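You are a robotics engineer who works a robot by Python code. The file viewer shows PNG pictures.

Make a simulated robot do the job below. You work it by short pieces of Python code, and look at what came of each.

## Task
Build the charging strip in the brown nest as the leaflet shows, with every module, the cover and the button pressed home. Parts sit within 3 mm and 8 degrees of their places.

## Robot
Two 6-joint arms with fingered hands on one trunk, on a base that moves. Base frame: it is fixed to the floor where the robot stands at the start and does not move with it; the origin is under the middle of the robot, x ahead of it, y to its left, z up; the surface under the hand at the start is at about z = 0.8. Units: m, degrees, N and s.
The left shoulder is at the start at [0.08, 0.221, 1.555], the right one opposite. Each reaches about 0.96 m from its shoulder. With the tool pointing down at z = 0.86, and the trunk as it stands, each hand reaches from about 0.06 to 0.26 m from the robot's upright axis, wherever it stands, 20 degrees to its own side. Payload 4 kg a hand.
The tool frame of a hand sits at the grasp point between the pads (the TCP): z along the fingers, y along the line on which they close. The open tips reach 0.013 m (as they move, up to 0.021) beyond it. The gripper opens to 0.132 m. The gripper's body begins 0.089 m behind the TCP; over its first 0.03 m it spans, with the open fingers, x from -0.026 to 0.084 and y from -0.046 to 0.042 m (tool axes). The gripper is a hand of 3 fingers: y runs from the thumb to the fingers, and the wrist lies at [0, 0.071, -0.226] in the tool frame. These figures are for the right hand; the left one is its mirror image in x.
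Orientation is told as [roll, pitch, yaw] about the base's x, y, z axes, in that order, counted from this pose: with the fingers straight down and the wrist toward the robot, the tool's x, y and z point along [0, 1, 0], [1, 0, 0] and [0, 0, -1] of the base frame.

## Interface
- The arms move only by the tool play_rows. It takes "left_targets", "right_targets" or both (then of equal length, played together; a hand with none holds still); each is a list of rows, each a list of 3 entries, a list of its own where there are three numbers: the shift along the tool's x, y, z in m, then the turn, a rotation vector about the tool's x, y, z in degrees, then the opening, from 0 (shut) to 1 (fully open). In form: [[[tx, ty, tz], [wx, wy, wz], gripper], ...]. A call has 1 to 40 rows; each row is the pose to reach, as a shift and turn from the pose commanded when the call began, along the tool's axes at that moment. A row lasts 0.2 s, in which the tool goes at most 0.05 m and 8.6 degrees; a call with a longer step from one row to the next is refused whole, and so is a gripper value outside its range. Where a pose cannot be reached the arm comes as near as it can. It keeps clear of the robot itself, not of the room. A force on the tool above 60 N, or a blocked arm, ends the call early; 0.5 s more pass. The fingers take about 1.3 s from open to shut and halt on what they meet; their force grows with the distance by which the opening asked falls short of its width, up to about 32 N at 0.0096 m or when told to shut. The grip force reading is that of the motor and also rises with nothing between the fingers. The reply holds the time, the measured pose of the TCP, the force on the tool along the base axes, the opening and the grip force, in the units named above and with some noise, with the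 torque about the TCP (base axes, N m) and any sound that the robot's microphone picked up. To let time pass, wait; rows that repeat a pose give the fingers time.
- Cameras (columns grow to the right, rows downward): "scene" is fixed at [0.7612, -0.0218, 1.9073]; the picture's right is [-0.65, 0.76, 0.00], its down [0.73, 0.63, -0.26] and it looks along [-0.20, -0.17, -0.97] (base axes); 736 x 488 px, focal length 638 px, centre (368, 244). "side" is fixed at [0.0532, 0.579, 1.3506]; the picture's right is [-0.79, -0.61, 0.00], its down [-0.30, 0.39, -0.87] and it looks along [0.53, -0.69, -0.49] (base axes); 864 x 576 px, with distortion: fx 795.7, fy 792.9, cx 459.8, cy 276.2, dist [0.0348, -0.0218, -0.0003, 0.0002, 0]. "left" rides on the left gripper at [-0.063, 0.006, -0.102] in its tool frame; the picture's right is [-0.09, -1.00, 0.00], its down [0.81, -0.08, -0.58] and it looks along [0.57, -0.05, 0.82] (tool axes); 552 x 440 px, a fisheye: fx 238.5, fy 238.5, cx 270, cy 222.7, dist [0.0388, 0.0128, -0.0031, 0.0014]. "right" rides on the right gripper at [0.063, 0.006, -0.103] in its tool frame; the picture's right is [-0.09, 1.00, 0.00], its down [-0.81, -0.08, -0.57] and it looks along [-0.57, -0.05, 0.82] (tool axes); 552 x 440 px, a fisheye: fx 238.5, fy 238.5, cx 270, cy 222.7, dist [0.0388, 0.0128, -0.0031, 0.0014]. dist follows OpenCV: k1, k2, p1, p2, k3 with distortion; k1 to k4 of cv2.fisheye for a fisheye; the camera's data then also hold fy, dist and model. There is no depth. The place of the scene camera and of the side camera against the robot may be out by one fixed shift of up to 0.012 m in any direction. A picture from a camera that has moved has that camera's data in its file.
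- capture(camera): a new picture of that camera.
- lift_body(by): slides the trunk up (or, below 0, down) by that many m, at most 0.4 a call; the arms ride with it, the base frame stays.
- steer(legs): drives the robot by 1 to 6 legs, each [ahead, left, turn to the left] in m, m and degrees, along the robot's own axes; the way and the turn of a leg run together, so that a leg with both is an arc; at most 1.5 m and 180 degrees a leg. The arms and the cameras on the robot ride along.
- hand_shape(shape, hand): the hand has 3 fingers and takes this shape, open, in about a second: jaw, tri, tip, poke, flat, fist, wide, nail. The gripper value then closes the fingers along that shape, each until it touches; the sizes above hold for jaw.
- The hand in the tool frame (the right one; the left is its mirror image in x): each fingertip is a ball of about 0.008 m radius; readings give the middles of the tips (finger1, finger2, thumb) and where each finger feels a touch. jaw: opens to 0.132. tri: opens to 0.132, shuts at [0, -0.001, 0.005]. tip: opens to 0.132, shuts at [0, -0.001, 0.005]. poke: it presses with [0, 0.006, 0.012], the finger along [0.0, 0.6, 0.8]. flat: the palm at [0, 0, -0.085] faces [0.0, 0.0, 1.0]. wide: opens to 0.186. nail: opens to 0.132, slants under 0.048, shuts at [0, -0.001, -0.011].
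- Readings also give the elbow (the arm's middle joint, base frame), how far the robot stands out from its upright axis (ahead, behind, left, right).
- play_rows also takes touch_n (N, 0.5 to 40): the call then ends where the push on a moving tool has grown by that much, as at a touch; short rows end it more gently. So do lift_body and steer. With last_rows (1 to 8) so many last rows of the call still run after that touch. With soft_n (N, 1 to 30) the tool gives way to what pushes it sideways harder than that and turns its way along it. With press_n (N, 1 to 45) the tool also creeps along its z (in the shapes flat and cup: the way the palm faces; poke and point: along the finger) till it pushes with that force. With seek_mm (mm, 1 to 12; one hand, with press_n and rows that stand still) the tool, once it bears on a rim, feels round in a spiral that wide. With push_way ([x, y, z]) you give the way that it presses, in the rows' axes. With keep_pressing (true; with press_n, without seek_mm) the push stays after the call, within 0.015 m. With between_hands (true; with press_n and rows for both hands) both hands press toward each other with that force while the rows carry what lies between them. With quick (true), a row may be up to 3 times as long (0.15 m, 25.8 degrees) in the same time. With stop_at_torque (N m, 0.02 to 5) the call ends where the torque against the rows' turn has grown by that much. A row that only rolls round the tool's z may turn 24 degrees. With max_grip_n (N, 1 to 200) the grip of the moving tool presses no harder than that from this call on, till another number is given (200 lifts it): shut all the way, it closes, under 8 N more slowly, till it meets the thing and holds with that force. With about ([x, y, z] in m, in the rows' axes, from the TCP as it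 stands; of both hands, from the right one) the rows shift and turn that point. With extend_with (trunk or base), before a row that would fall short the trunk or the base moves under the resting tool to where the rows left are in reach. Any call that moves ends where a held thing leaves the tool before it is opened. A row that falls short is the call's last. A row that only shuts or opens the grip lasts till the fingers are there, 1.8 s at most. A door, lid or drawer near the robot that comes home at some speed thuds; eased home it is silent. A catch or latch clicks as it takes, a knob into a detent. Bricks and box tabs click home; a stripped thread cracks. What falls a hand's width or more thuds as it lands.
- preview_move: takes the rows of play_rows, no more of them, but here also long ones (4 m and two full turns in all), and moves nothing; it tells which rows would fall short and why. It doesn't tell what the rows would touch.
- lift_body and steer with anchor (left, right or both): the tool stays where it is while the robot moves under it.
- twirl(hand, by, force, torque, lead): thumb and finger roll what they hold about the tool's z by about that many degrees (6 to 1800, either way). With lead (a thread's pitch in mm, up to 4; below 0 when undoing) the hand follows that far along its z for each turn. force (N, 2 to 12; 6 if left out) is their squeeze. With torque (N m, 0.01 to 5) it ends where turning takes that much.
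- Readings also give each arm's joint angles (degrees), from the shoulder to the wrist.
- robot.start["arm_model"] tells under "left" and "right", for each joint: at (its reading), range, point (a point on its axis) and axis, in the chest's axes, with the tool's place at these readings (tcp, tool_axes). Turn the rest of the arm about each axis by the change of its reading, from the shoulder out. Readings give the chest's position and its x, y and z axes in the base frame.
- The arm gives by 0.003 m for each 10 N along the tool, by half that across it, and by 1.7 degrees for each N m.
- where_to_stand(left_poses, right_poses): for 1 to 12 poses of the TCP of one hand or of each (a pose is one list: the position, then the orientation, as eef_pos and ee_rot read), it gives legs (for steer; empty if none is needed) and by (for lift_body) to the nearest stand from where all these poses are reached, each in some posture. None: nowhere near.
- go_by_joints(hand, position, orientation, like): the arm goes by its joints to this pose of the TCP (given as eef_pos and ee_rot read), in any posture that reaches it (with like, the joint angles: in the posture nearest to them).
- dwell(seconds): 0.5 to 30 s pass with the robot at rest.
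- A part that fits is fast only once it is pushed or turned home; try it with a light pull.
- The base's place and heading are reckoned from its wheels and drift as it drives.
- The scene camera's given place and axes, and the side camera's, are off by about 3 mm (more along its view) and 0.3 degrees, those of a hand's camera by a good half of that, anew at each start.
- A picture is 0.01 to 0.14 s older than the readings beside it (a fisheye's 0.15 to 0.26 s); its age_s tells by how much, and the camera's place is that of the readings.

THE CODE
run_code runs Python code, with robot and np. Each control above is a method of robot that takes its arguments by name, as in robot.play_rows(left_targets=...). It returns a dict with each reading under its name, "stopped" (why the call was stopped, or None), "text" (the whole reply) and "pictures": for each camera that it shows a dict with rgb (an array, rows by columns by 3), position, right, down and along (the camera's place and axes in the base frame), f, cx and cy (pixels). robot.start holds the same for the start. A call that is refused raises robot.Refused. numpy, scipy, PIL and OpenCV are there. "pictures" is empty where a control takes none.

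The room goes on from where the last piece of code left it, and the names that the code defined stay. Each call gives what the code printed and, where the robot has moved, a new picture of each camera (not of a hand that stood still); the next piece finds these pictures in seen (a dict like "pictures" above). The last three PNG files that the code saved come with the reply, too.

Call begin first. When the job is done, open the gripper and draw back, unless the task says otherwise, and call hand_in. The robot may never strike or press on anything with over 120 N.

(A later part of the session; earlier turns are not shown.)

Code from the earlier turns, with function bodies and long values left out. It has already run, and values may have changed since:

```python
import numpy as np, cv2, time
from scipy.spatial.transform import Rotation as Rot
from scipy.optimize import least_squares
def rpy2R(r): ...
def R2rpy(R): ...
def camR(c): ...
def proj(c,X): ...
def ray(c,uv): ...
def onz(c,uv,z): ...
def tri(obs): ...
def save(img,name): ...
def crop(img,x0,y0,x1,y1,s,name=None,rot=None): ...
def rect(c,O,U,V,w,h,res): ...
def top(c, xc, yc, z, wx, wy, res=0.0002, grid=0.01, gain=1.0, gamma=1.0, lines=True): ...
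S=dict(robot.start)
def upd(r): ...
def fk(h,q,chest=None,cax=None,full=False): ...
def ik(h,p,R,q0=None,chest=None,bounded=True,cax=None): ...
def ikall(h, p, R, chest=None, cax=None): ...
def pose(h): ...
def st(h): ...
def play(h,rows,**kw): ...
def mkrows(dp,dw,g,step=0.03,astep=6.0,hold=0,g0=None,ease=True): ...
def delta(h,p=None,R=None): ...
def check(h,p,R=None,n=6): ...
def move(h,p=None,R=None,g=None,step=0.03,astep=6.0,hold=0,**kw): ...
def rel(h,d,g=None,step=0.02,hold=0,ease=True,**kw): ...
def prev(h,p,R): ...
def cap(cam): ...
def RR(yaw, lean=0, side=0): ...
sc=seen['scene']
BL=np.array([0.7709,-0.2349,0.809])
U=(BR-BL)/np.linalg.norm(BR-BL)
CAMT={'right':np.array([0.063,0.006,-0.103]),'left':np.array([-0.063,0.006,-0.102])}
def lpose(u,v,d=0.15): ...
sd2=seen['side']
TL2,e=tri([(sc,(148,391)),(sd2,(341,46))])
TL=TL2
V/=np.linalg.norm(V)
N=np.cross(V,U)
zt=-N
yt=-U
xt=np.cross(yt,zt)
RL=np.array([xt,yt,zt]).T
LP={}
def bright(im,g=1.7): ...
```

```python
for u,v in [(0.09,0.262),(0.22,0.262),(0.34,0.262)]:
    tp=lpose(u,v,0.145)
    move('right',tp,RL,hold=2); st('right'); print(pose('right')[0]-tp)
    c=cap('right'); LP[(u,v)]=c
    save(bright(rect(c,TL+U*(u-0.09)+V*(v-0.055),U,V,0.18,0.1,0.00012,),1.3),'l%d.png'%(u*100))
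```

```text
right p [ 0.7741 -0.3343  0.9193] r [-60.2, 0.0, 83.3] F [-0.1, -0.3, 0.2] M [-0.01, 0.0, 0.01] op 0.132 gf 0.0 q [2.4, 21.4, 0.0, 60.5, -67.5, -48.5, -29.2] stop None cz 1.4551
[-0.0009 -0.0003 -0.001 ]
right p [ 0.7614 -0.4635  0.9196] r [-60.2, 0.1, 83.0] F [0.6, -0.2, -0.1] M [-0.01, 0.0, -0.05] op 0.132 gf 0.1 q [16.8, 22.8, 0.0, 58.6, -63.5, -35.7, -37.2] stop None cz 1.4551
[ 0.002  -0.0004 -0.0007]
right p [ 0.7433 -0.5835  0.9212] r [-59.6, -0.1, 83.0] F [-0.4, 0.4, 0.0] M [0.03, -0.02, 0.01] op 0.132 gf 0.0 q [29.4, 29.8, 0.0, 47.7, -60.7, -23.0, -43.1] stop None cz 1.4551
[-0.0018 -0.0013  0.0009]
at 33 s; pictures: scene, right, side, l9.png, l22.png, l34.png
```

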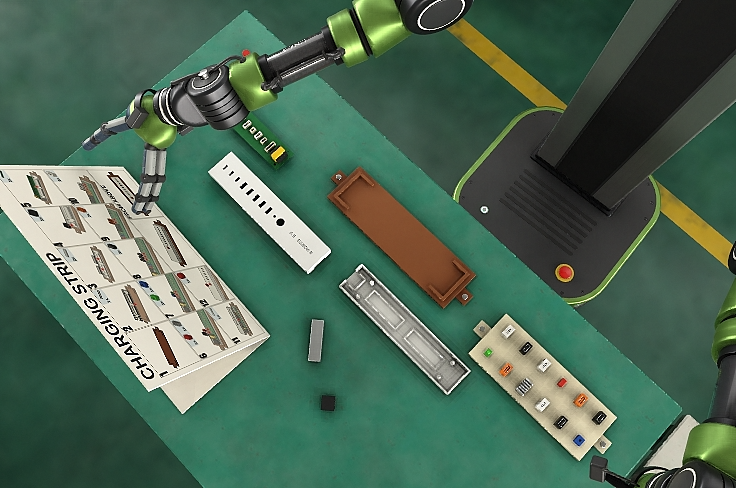

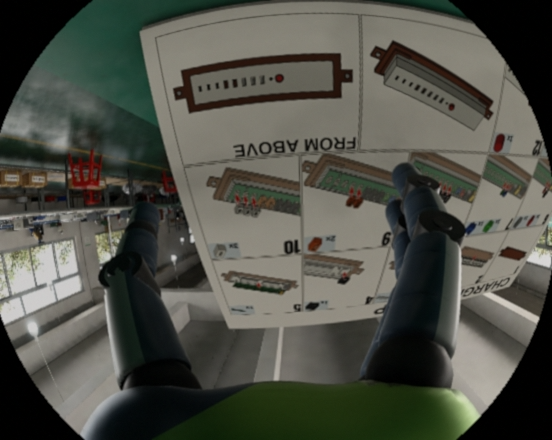

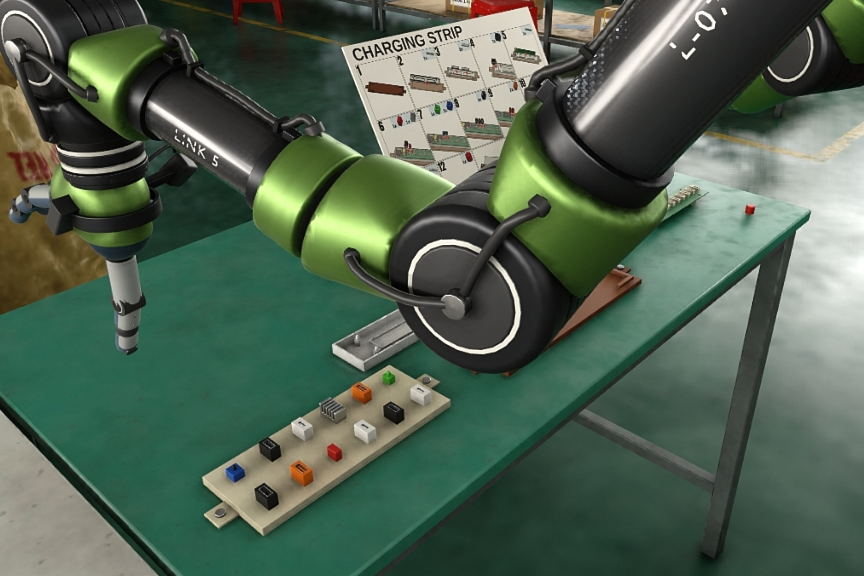

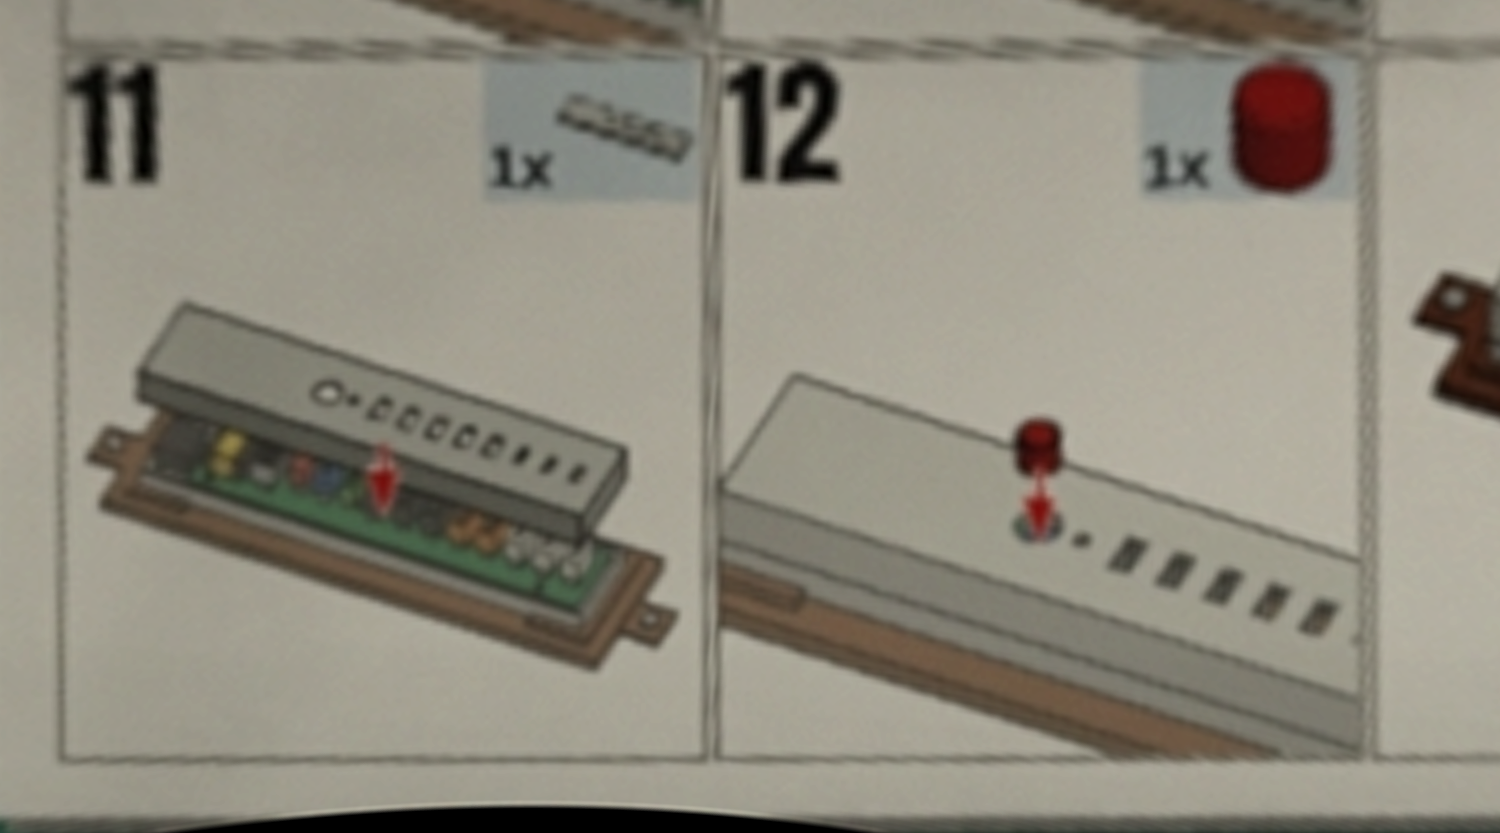

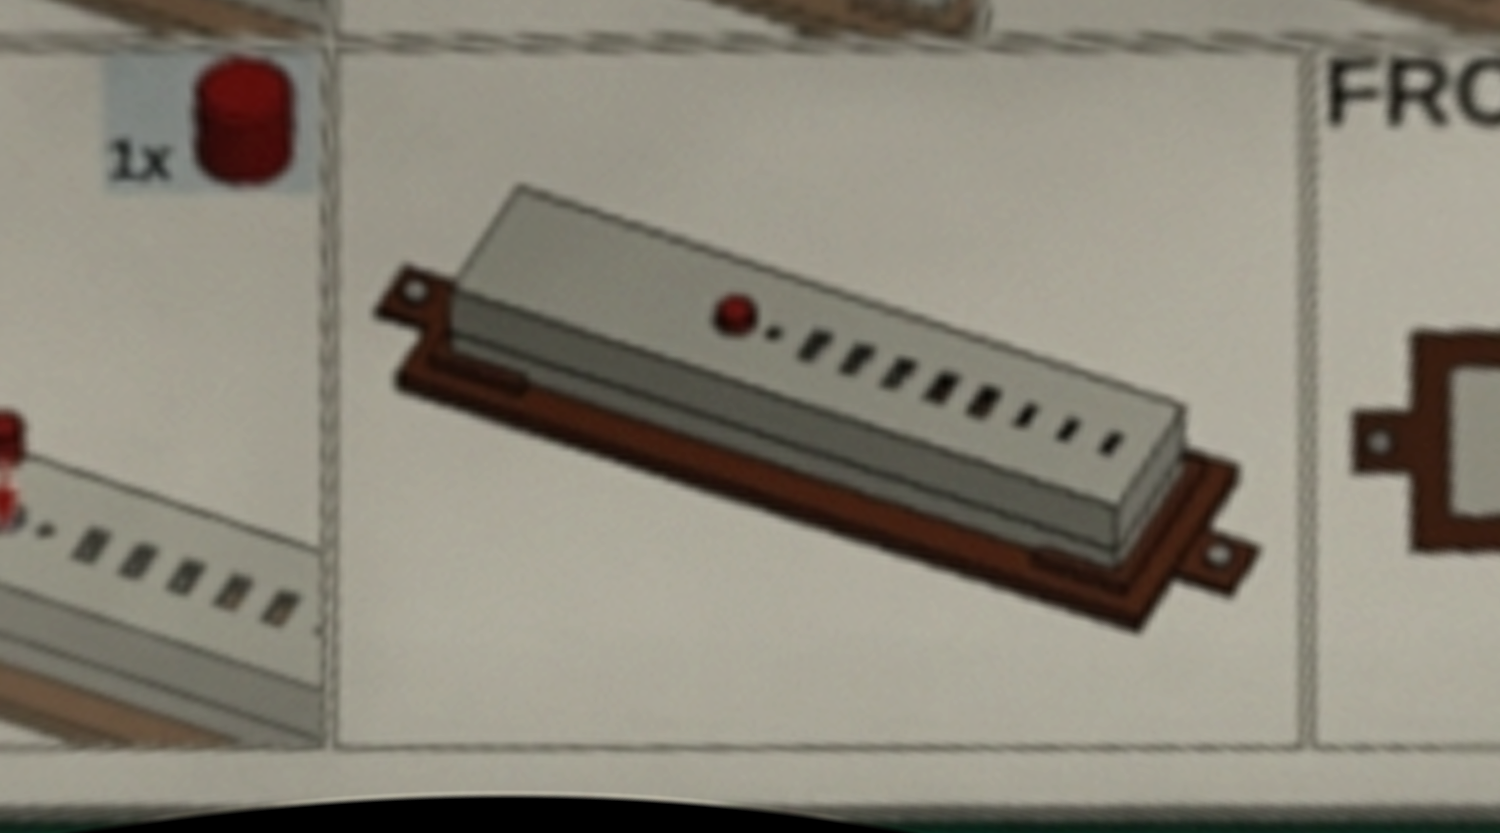

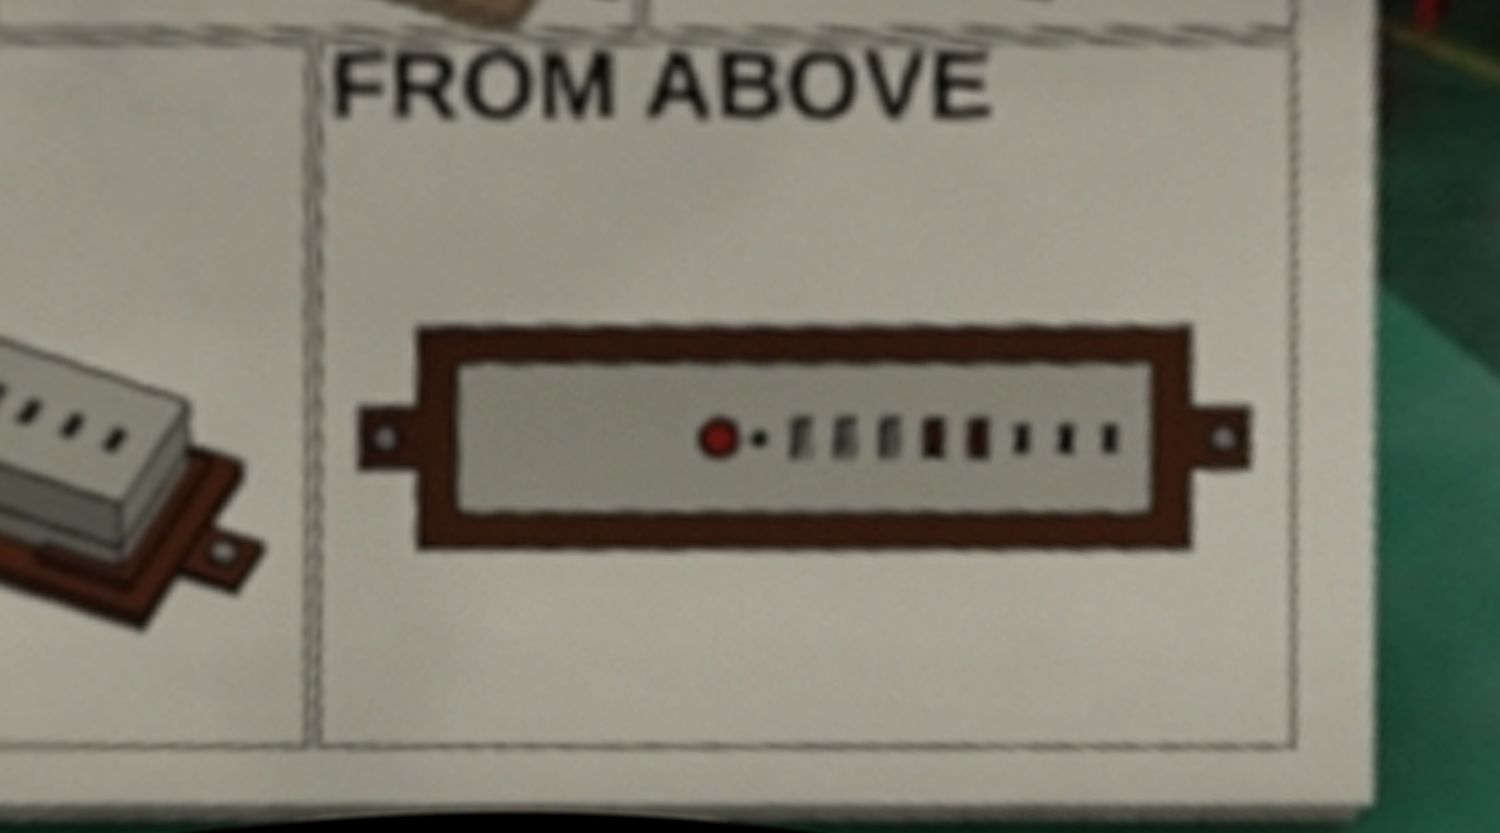

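```python
def tool_from_cam(c,h):
    p,R=pose(h); return R.T@(c['position']-p), R.T@camR(c)
c=cap('right'); print(tool_from_cam(c,'right'))
CT0,CR0=tool_from_cam(c,'right')
def calpose(az,el,roll,d=0.22,u=0.21,v=0.14):
    Rx=Rot.from_rotvec(-V*np.radians(az)).as_matrix()@Rot.from_rotvec(U*np.radians(el)).as_matrix()@Rot.from_rotvec(N*np.radians(roll)).as_matrix()
    R=Rx@RL
    view=R@np.array([-np.sin(np.radians(22)),0,np.cos(np.radians(22))])
    cpos=TL+U*u+V*v-view*d
    return cpos-R@CT0,R
hp=np.array([[0.028,0.084,0.02],[-0.028,0.084,0.02],[0.028,-0.084,0.02],[-0.028,-0.084,0.02],[0.09,0.04,-0.1],[0.09,-0.04,-0.1],[0,0.13,-0.226],[0.06,0.07,-0.226]])
cands=[(0,-20,0),(25,-20,0),(-25,-20,0),(-20,-35,25),(0,-40,0),(20,-35,-30),(0,-20,-50),(0,-5,-25),(0,0,0),(0,-10,30),(10,-25,55),(0,-35,70)]
q=S['right_joint angles']
for cnd in cands:
    p,R=calpose(*cnd); W=p+hp@R.T; q,e=ik('right',p,R,q)
    print(cnd,p,'clear',((W-TL)@N).min().round(3),'zmin',W[:,2].min().round(3),q,round(e,2))
```

```text
(array([ 0.0631,  0.0063, -0.1031]), array([[-0.0913, -0.8139, -0.5738],
       [ 0.9958, -0.0745, -0.0528],
       [ 0.0002, -0.5762,  0.8173]]))
(0, -20, 0) [ 0.747  -0.4518  1.0152] clear 0.073 zmin 0.982 [ 15.   28.    0.   76.  -38.6 -65.2 -79.2] 0.0
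(25, -20, 0) [ 0.7524 -0.495   1.0091] clear 0.028 zmin 0.958 [  28.5   34.7    0.    64.7   -0.9  -53.  -113.5] 0.0
(-25, -20, 0) [ 0.7581 -0.4094  1.0118] clear 0.033 zmin 0.961 [  2.2  36.2   0.   57.5 -64.8 -84.3 -50.4] 0.0
(-20, -35, 25) [ 0.774  -0.4305  1.0351] clear 0.05 zmin 0.98 [  6.4  41.6   0.   56.3 -58.6 -73.5 -86.8] 0.0
(0, -40, 0) [ 0.7738 -0.455   1.0385] clear 0.056 zmin 1.01 [ 13.8  47.3   0.   52.6 -38.3 -78.  -88.9] 0.0
(20, -35, -30) [ 0.7669 -0.4763  1.0312] clear 0.054 zmin 0.974 [ 21.7  51.8   0.   45.  -18.6 -81.2 -83.6] 0.0
(0, -20, -50) [ 0.7506 -0.4351  1.0165] clear 0.054 zmin 0.948 [ 15.2  36.5   0.   67.7 -23.2 -93.2 -43.1] 0.0
(0, -5, -25) [ 0.7336 -0.4414  0.9917] clear 0.077 zmin 0.93 [ 15.4  21.1   0.   79.6 -33.9 -65.2 -51. ] 0.0
(0, 0, 0) [ 0.7297 -0.4497  0.9841] clear 0.081 zmin 0.95 [ 16.2  16.    0.   79.  -49.6 -43.8 -55.2] 0.0
(0, -10, 30) [ 0.7397 -0.4598  1.0048] clear 0.07 zmin 0.941 [ 18.1  18.3   0.   80.  -46.5 -32.7 -89.1] 0.0
(10, -25, 55) [ 0.7645 -0.4833  1.0272] clear 0.032 zmin 0.964 [  25.4   29.5    0.    72.3   10.3  -32.9 -165.4] 0.0
(0, -35, 70) [ 0.7815 -0.4701  1.0414] clear 0.016 zmin 0.986 [  20.5   35.1    0.    69.1   -0.7  -40.4 -170. ] 0.0
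at 33 s; pictures: none, as the robot has not moved
```

```python
def snap(h,cam=None):
    c=dict(cap(cam or h)); p,R=pose(h); c['tp']=p; c['tR']=R; c['q']=list(S[h+'_joint angles']); c['tips']=np.array(S[h+'_fingertips']); c['op']=S[h+'_opening']; return c
CAL=[]
p,_=pose('right'); move('right',p+N*0.05+np.array([0,0,0.02]),RL)
for cnd in [(0,0,0),(0,-10,30),(0,-20,0),(25,-20,0,0.235),(20,-35,-30),(0,-20,-50),(0,-5,-25),(-25,-20,0,0.235),(-20,-35,25),(0,-40,0),(10,-25,48,0.24)]:
    p,R=calpose(*cnd)
    p0,Rc=pose('right'); dw=Rot.from_matrix(Rc.T@R).as_rotvec()
    cl=min(((p0+(p-p0)*k+hp@(Rc@Rot.from_rotvec(dw*k).as_matrix()).T-TL)@N).min() for k in np.linspace(0,1,8))
    q,e=check('right',p,R)
    if cl<0.028 or e>1: print('skip',cnd,cl,e); continue
    move('right',p,R,hold=3)
    c=snap('right'); CAL.append(c); print(cnd,round(cl,3),(c['tp']-p)*1000,Rot.from_matrix(R.T@c['tR']).as_rotvec(degrees=True).round(2))
save(np.vstack([np.hstack([rect(c,TL,U,V,0.42,0.3,0.0012) for c in (CAL+CAL)[i*4:i*4+4]]) for i in range(3)]),'a.png')
```

```text
(0, 0, 0) 0.081 [-0.5475 -0.6652 -1.4587] [-0.41 -0.26 -0.  ]
(0, -10, 30) 0.07 [0.9484 0.9145 0.9162] [ 0.29  0.19 -0.13]
(0, -20, 0) 0.07 [ 0.0781 -0.3878 -0.0883] [-0.05  0.04  0.1 ]
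(25, -20, 0, 0.235) 0.042 [ 0.26   -0.6244  0.4536] [ 0.05 -0.14 -0.28]
(20, -35, -30) 0.042 [-0.3058 -0.4429 -0.2135] [ 0.23  0.12 -0.22]
(0, -20, -50) 0.052 [-0.4385  0.2525 -0.0193] [-0.08  0.03  0.36]
(0, -5, -25) 0.054 [0.2052 0.9686 1.1187] [ 0.05  0.07 -0.14]
(-25, -20, 0, 0.235) 0.047 [-0.399  -1.4332  0.1809] [0.09 0.26 0.13]
(-20, -35, 25) 0.046 [ 0.22    1.9535 -2.2887] [-0.19 -0.32 -0.14]
(0, -40, 0) 0.05 [-0.1254 -1.3645  0.6101] [0.24 0.14 0.07]
(10, -25, 48, 0.24) 0.046 [ 0.4152 -0.0551 -0.4906] [ 0.2  -0.01 -0.05]
at 63 s; pictures: scene, right, side, a.png
```

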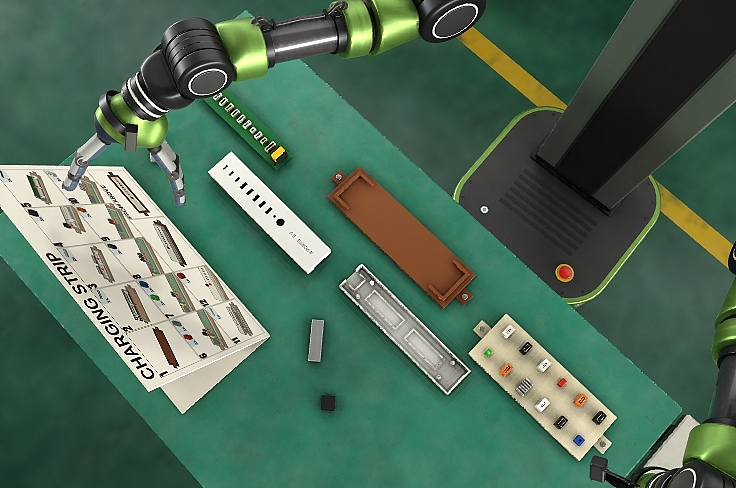

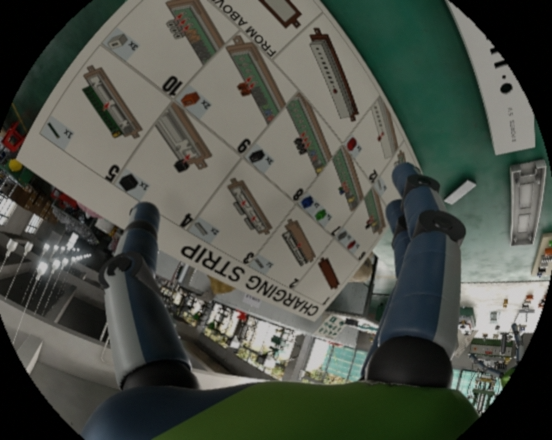

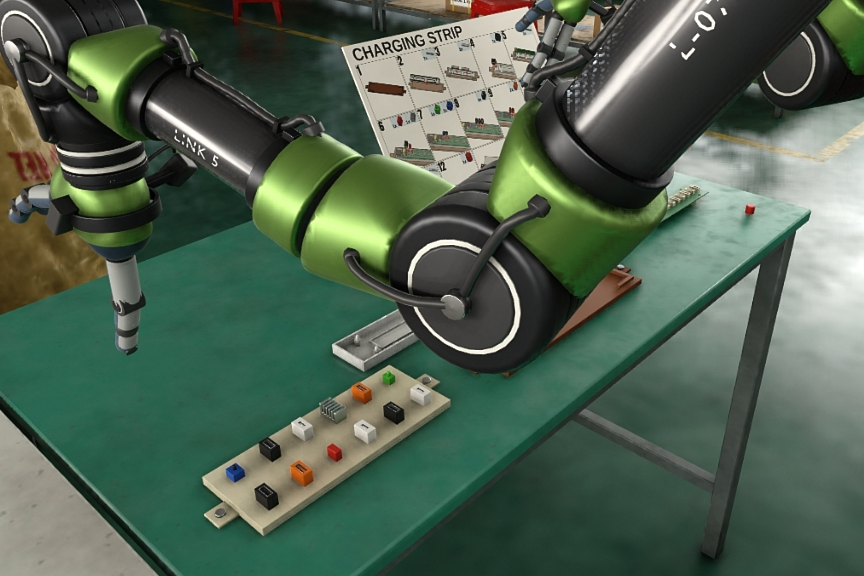

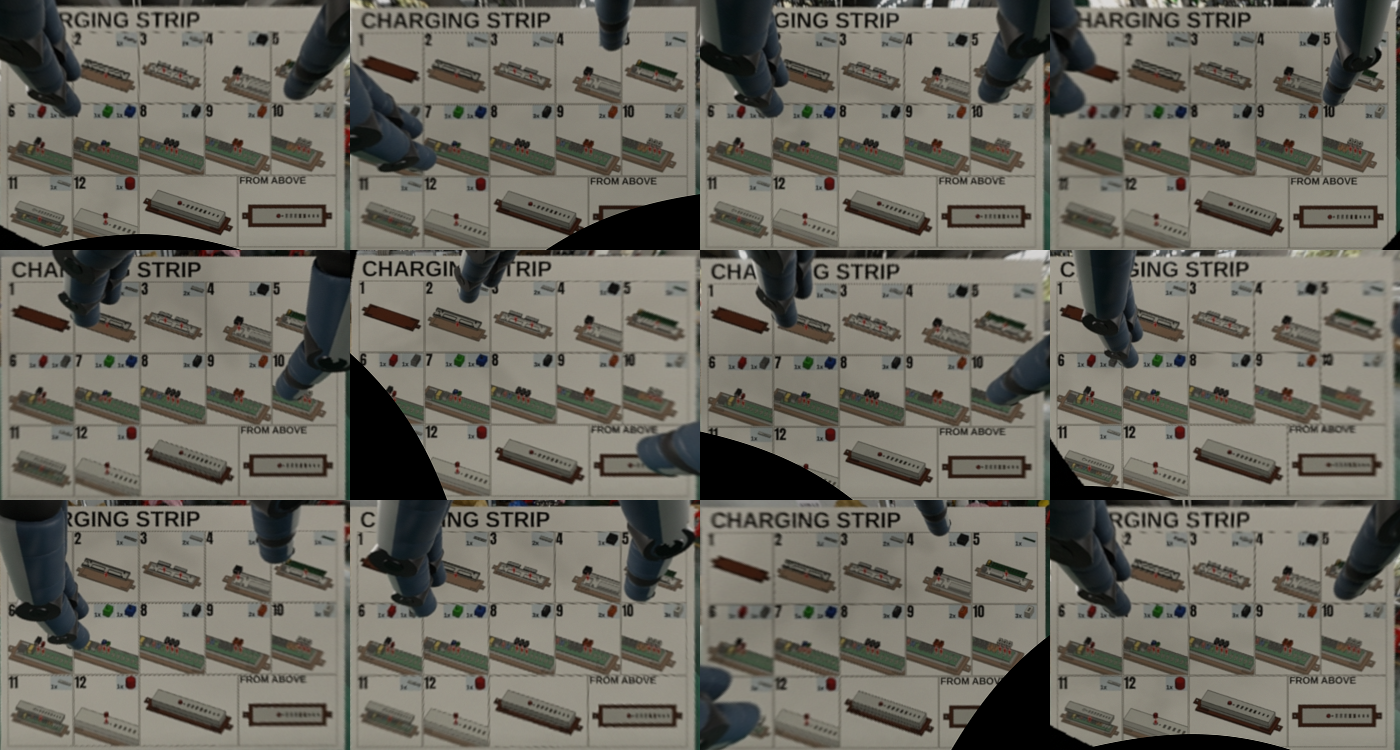

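```python
import pickle
from scipy.sparse import lil_matrix
views=list(CAL)
for k,c in LP.items():
    c=dict(c); Rc=camR(c); c['tR']=Rc@CR0.T; c['tp']=c['position']-c['tR']@CT0; views.append(c)
res=0.0005
ims=[cv2.cvtColor(rect(c,TL,U,V,0.42,0.3,res),cv2.COLOR_RGB2GRAY).astype(np.float32) for c in views]
ref=ims[2]
pts0=cv2.goodFeaturesToTrack(cv2.GaussianBlur(ref,(0,0),2),120,0.02,25).reshape(-1,2)
obs=[]
h=20; m=16
for j,(x,y) in enumerate(pts0.astype(int)):
    if x<h+m or y<h+m or x>ref.shape[1]-h-m-1 or y>ref.shape[0]-h-m-1: continue
    T=ref[y-h:y+h+1,x-h:x+h+1]
    if np.median(T)<70: continue
    o=[]
    for i,im in enumerate(ims):
        r=cv2.matchTemplate(im[y-h-m:y+h+m+1,x-h-m:x+h+m+1],T,cv2.TM_CCOEFF_NORMED)
        _,mx,_,(a,b)=cv2.minMaxLoc(r)
        if mx<0.9 or a in(0,2*m) or b in(0,2*m): continue
        da=0.5*(r[b,a-1]-r[b,a+1])/(r[b,a-1]-2*r[b,a]+r[b,a+1]); db=0.5*(r[b-1,a]-r[b+1,a])/(r[b-1,a]-2*r[b,a]+r[b+1,a])
        X=TL+U*(x+a-m+da)*res+V*(y+b-m+db)*res
        o.append((i,j,proj(views[i],X)))
    if len(o)>=5: obs+=o
js=sorted(set(o[1] for o in obs)); jm={j:k for k,j in enumerate(js)}
print(len(obs),len(js))
oi=np.array([o[0] for o in obs]); oj=np.array([jm[o[1]] for o in obs]); ouv=np.array([o[2] for o in obs])
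def mkcam(c,ct,cr,dpose=None):
    d=dict(c); tp,tR=c['tp'],c['tR']
    if dpose is not None: tp=tp+dpose[:3]; tR=Rot.from_rotvec(dpose[3:]).as_matrix()@tR
    M=tR@cr; d['position']=tp+tR@ct; d['right'],d['down'],d['along']=M.T; return d
nv=len(views); npt=len(js)
def resid(x,free,sp=0.0005,sr=0.002):
    ct=CT0+x[:3]; cr=CR0@Rot.from_rotvec(x[3:6]).as_matrix()
    uv=pts0[js]*res+x[9:9+2*npt].reshape(-1,2)
    X=TL+uv[:,:1]*U+uv[:,1:]*V+N*(x[6]+x[7]*(uv[:,:1]-.2)+x[8]*(uv[:,1:]-.15))
    out=np.zeros_like(ouv); D=x[9+2*npt:].reshape(-1,6) if free else None
    for i in range(nv):
        s=oi==i; out[s]=proj(mkcam(views[i],ct,cr,D[i] if free else None),X[oj[s]])-ouv[s]
    if free: return np.r_[out.ravel()/0.25,(D[:,:3]/sp).ravel(),(D[:,3:]/sr).ravel()]
    return out.ravel()
x0=np.zeros(9+2*npt)
s=least_squares(resid,x0,args=(False,),loss='soft_l1',f_scale=0.5,x_scale=0.001,max_nfev=15)
print('fixed: rms',np.sqrt(np.mean(s.fun**2)),'med',np.median(np.abs(s.fun)),s.x[:3]*1000,np.degrees(s.x[3:6]),s.x[6:9])
s2=least_squares(resid,np.r_[s.x,np.zeros(6*nv)],args=(True,),loss='soft_l1',f_scale=2,x_scale=0.001,max_nfev=15)
print('free: rms',np.sqrt(np.mean(s2.fun[:2*len(obs)]**2))*.25,s2.x[:3]*1000,np.degrees(s2.x[3:6]),s2.x[6:9])
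D=s2.x[9+2*npt:].reshape(-1,6); print(np.c_[D[:,:3]*1000,np.degrees(D[:,3:])].round(2))
```

```text
1289 86
fixed: rms 0.9485477755040665 med 0.423641881623837 [ 0.3475 -1.6033 -1.7942] [ 0.2625  0.0053 -0.0853] [-0.002   0.001   0.0047]
free: rms 0.1425741992443552 [ 0.4885 -1.4356 -1.6082] [-0.0029 -0.0095  0.0877] [-0.0017  0.0011  0.0012]
[[ 0.29  0.36  0.52 -0.11  0.05 -0.02]
 [ 0.15 -1.08 -0.81  0.13  0.03 -0.05]
 [-0.26 -0.08 -0.74 -0.01 -0.05  0.03]
 [-0.12 -0.25 -0.46  0.12  0.   -0.  ]
 [ 0.25  0.22 -0.47  0.14 -0.01 -0.06]
 [ 0.82  0.74 -0.48 -0.08  0.09  0.08]
 [ 0.15 -0.37 -0.77  0.    0.05 -0.06]
 [ 0.74  0.54 -1.9   0.05 -0.32  0.05]
 [ 0.27 -1.18  0.09 -0.11  0.1  -0.07]
 [ 0.39  0.61 -0.29  0.04  0.09 -0.  ]
 [ 0.36 -0.63  0.15  0.08  0.05 -0.04]
 [-1.55  0.52  0.37 -0.05  0.04  0.03]
 [-0.3   1.41  0.04  0.05  0.02 -0.02]
 [ 0.28 -0.86  0.43 -0.   -0.04 -0.09]
 [-0.62 -0.33  1.38 -0.03 -0.07  0.  ]
 [-0.45 -2.67 -0.01 -0.04 -0.09  0.1 ]
 [-1.14  0.64  1.26  0.01  0.03 -0.07]
 [ 0.38 -0.04  1.23 -0.05  0.03 -0.01]
 [-0.55  2.2   0.76 -0.1   0.    0.03]
 [ 0.03 -0.23 -0.19 -0.09 -0.    0.03]]
at 63 s; pictures: none, as the robot has not moved
```

```python
xb=s2.x.copy()
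CT={'right':CT0+xb[:3]}; CR={'right':CR0@Rot.from_rotvec(xb[3:6]).as_matrix()}
uvb=pts0[js]*res+xb[9:9+2*npt].reshape(-1,2)
XL=TL+uvb[:,:1]*U+uvb[:,1:]*V+N*(xb[6]+xb[7]*(uvb[:,:1]-.2)+xb[8]*(uvb[:,1:]-.15))
def leafpose(c):
    im=cv2.cvtColor(rect(c,TL,U,V,0.42,0.3,res),cv2.COLOR_RGB2GRAY).astype(np.float32)
    XX=[];UV=[]
    for k,j in enumerate(js):
        x,y=pts0[j].astype(int); T=ref[y-20:y+21,x-20:x+21]
        r=cv2.matchTemplate(im[y-36:y+37,x-36:x+37],T,cv2.TM_CCOEFF_NORMED)
        _,mx,_,(a,b)=cv2.minMaxLoc(r)
        if mx<0.9 or a in(0,32) or b in(0,32): continue
        da=0.5*(r[b,a-1]-r[b,a+1])/(r[b,a-1]-2*r[b,a]+r[b,a+1]); db=0.5*(r[b-1,a]-r[b+1,a])/(r[b-1,a]-2*r[b,a]+r[b+1,a])
        XX.append(XL[k]); UV.append(proj(c,TL+U*(x+a-16+da)*res+V*(y+b-16+db)*res))
    XX=np.array(XX);UV=np.array(UV)
    s=least_squares(lambda d:(proj(mkcam(c,CT['right'],CR['right'],d),XX)-UV).ravel(),np.zeros(6),x_scale=0.001,loss='soft_l1',f_scale=0.4)
    return np.r_[s.x[:3]*1000,np.degrees(s.x[3:])].round(2),round(float(np.sqrt(np.mean(s.fun**2))),2)
pc,Rc_=calpose(0,-25,0,0.24)
move('right',pc,Rc_,hold=2)
for d in [(0,1,0),(0,-1,0),(0,0,1),(0,0,-1),(1,0,0),(-1,0,0),(0,1,0),(0,-1,0)]:
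    d=np.array(d)*0.02
    rel('right',-d); rel('right',d)
    c1=snap('right'); upd(robot.dwell(seconds=1.0)); c2=snap('right')
    print(d,'read1',((c1['tp']-pc)*1000).round(1),'read2',((c2['tp']-pc)*1000).round(1),S['right_ee_rot'],'| true-read',leafpose(c1)[0][:3],leafpose(c2), S['chest position'])
```

```text
[0.   0.02 0.  ] read1 [-0.2  1.3  0.7] read2 [-0.2  1.4  0.3] [-34.9, -0.1, 83.1] | true-read [-0.16 -1.77  0.38] (array([ 0.05, -0.43, -0.07,  0.03,  0.06, -0.02]), 0.06) [0.0058, -0.0003, 1.4551]
[ 0.   -0.02  0.  ] read1 [0.  0.4 0.2] read2 [0.  0.3 0.4] [-34.9, -0.1, 83.1] | true-read [0.37 3.18 0.19] (array([ 0.34,  0.7 ,  0.17,  0.02,  0.07, -0.02]), 0.05) [0.0058, -0.0003, 1.4551]
[0.   0.   0.02] read1 [-0.9  0.   2.1] read2 [-1.2  0.1  1.9] [-34.9, -0.1, 83.1] | true-read [ 0.52  0.3  -2.35] (array([ 0.5 ,  0.3 , -0.8 ,  0.02,  0.05, -0.02]), 0.06) [0.0058, -0.0003, 1.4551]
[ 0.    0.   -0.02] read1 [ 0.7  0.2 -0.7] read2 [ 0.6  0.2 -0.9] [-34.9, -0.1, 83.1] | true-read [-0.58 -0.04  3.89] (array([-0.81, -0.06,  1.18,  0.03,  0.07, -0.01]), 0.05) [0.0058, -0.0003, 1.4551]
[0.02 0.   0.  ] read1 [-1.   0.9  0.1] read2 [-0.2  1.6  0.3] [-34.9, -0.1, 83.1] | true-read [-2.4  -0.02  0.15] (array([ 0.02, -0.22, -0.06,  0.03,  0.06, -0.02]), 0.06) [0.0043, -0.0008, 1.4545]
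[-0.02  0.    0.  ] read1 [0.4 1.2 0.7] read2 [ 0.2  0.8 -0.3] [-34.9, 0.0, 83.2] | true-read [ 2.82 -0.2  -0.67] (array([-0.28, -0.03,  0.67,  0.14,  0.05, -0.11]), 0.39) [0.0044, -0.0007, 1.4543]
[0.   0.02 0.  ] read1 [ 1.3  0.1 -0.5] read2 [ 1.3 -0.1 -0.7] [-34.9, 0.0, 83.2] | true-read [-0.91 -1.8   0.67] (array([-0.79, -0.1 ,  0.7 ,  0.13,  0.06, -0.11]), 0.06) [0.0043, -0.0008, 1.4543]
[ 0.   -0.02  0.  ] read1 [ 0.   0.7 -0.5] read2 [ 0.2  0.4 -0.3] [-34.9, 0.0, 83.2] | true-read [0.21 0.72 0.46] (array([ 0.61, -0.51,  0.43,  0.13,  0.06, -0.12]), 0.05) [0.0043, -0.0007, 1.4543]
at 89 s; pictures: scene, right, side
```

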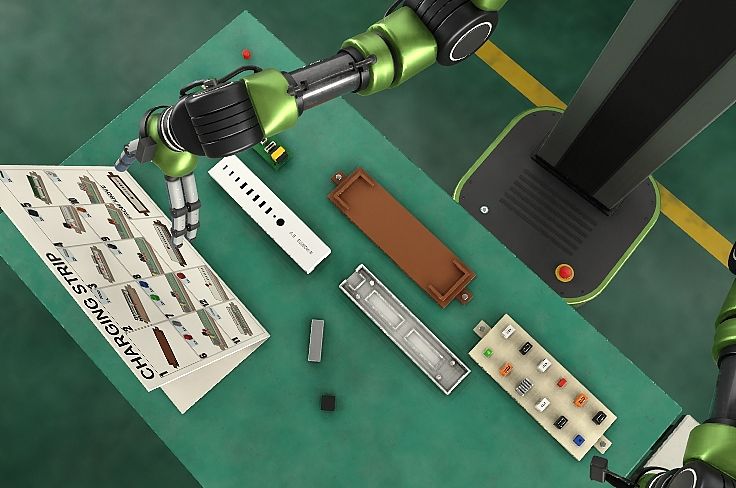

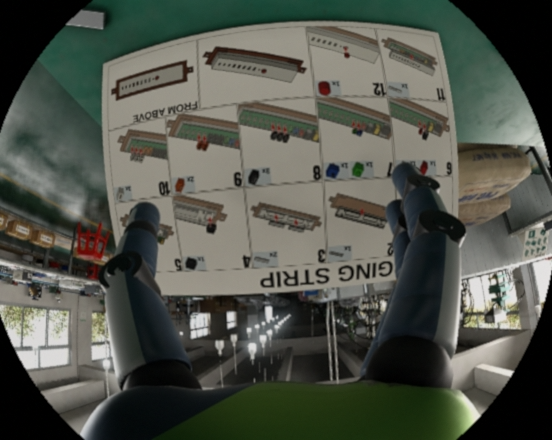

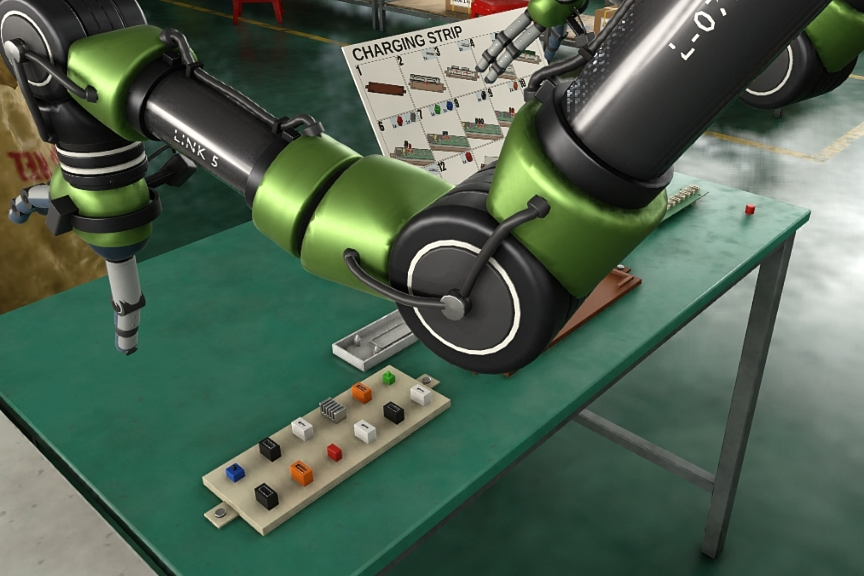

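```python
def snap(h,wait=0.5,n=1):
    if wait: upd(robot.dwell(seconds=wait))
    c=dict(cap(h)); p,R=pose(h)
    if n>1:
        acc=c['rgb'].astype(np.float32)
        for i in range(n-1): acc+=cap(h)['rgb']
        c['rgb']=(acc/n+.5).astype(np.uint8)
    Rc=camR(c); c['tR']=Rc@CRN[h].T; c['tp']=p; c['q']=list(S[h+'_joint angles']); c['tips']=np.array(S[h+'_fingertips']); c['op']=S[h+'_opening']; c['h']=h
    return mkcam(c,CT[h],CR[h])
CRN={'right':CR0}
cl=cap('left'); CT['left'],CRN['left']=tool_from_cam(cl,'left'); CR['left']=CRN['left'].copy(); print(CT)
def smove(h,p,R=None,**kw):
    if R is None: R=pose(h)[1]
    q,e=check(h,p,R)
    if e>1.5:
        t=prev(h,p,R)
        if 'every row is in reach' not in t: raise RuntimeError('unreachable %s %s %s'%(q,e,t))
    return move(h,p,R,**kw)
SV={}
smove('right',[0.62,-0.50,0.97],RR(86,15))
for nm,p,R in [('w2',[0.62,-0.62,0.88],RR(86,0)),('b1',[0.52,-0.61,0.875],RR(86,0)),('b2',[0.52,-0.48,0.875],RR(86,0)),('b3',[0.47,-0.54,0.875],RR(86,0)),('btn',[0.42,-0.62,0.875],RR(86,0))]:
    smove('right',p,R); SV[nm]=snap('right'); st('right')
save(bright(top(SV['b1'],0.51,-0.60,0.812,0.09,0.15,0.0001),1.2),'a.png')
save(bright(top(SV['b2'],0.52,-0.48,0.812,0.09,0.15,0.0001),1.2),'b.png')
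save(np.vstack([np.hstack([SV['w2']['rgb'],SV['b1']['rgb']]),np.hstack([SV['b2']['rgb'],SV['b3']['rgb']])]),'c.png')
```

```text
{'right': array([ 0.0636,  0.0049, -0.1047]), 'left': array([-0.0635,  0.005 , -0.1007])}
right p [ 0.6231 -0.6177  0.8811] r [-0.4, 0.0, 86.2] F [-0.3, 0.6, -0.5] M [-0.01, 0.0, -0.02] op 0.132 gf 0.2 q [30.9, 55.1, 0.0, 12.9, -43.6, -55.6, -95.3] stop None cz 1.4554
right p [ 0.5173 -0.6075  0.876 ] r [0.0, 0.1, 85.9] F [-0.1, 0.2, -1.0] M [-0.03, 0.01, -0.04] op 0.132 gf 0.1 q [35.7, 26.0, 0.0, 65.2, -35.3, -71.3, -115.9] stop None cz 1.4549
right p [ 0.5195 -0.4801  0.8757] r [0.0, 0.1, 85.9] F [-0.6, -0.6, 0.0] M [0.0, 0.01, -0.02] op 0.132 gf 0.2 q [23.1, 15.4, 0.0, 80.8, -37.8, -82.8, -108.6] stop None cz 1.4561
right p [ 0.4704 -0.5416  0.8749] r [0.0, 0.0, 85.9] F [0.3, 0.0, 0.4] M [0.0, 0.01, -0.02] op 0.132 gf 0.0 q [32.3, 12.9, 0.0, 84.1, -35.4, -78.0, -116.5] stop None cz 1.4561
right p [ 0.4207 -0.6197  0.8753] r [0.2, 0.0, 86.3] F [-0.8, 0.0, 0.8] M [0.01, -0.03, -0.01] op 0.132 gf 0.0 q [43.7, 14.4, 0.0, 82.0, -31.3, -71.0, -126.5] stop None cz 1.4561
at 104 s; pictures: scene, right, side, a.png, b.png, c.png
```

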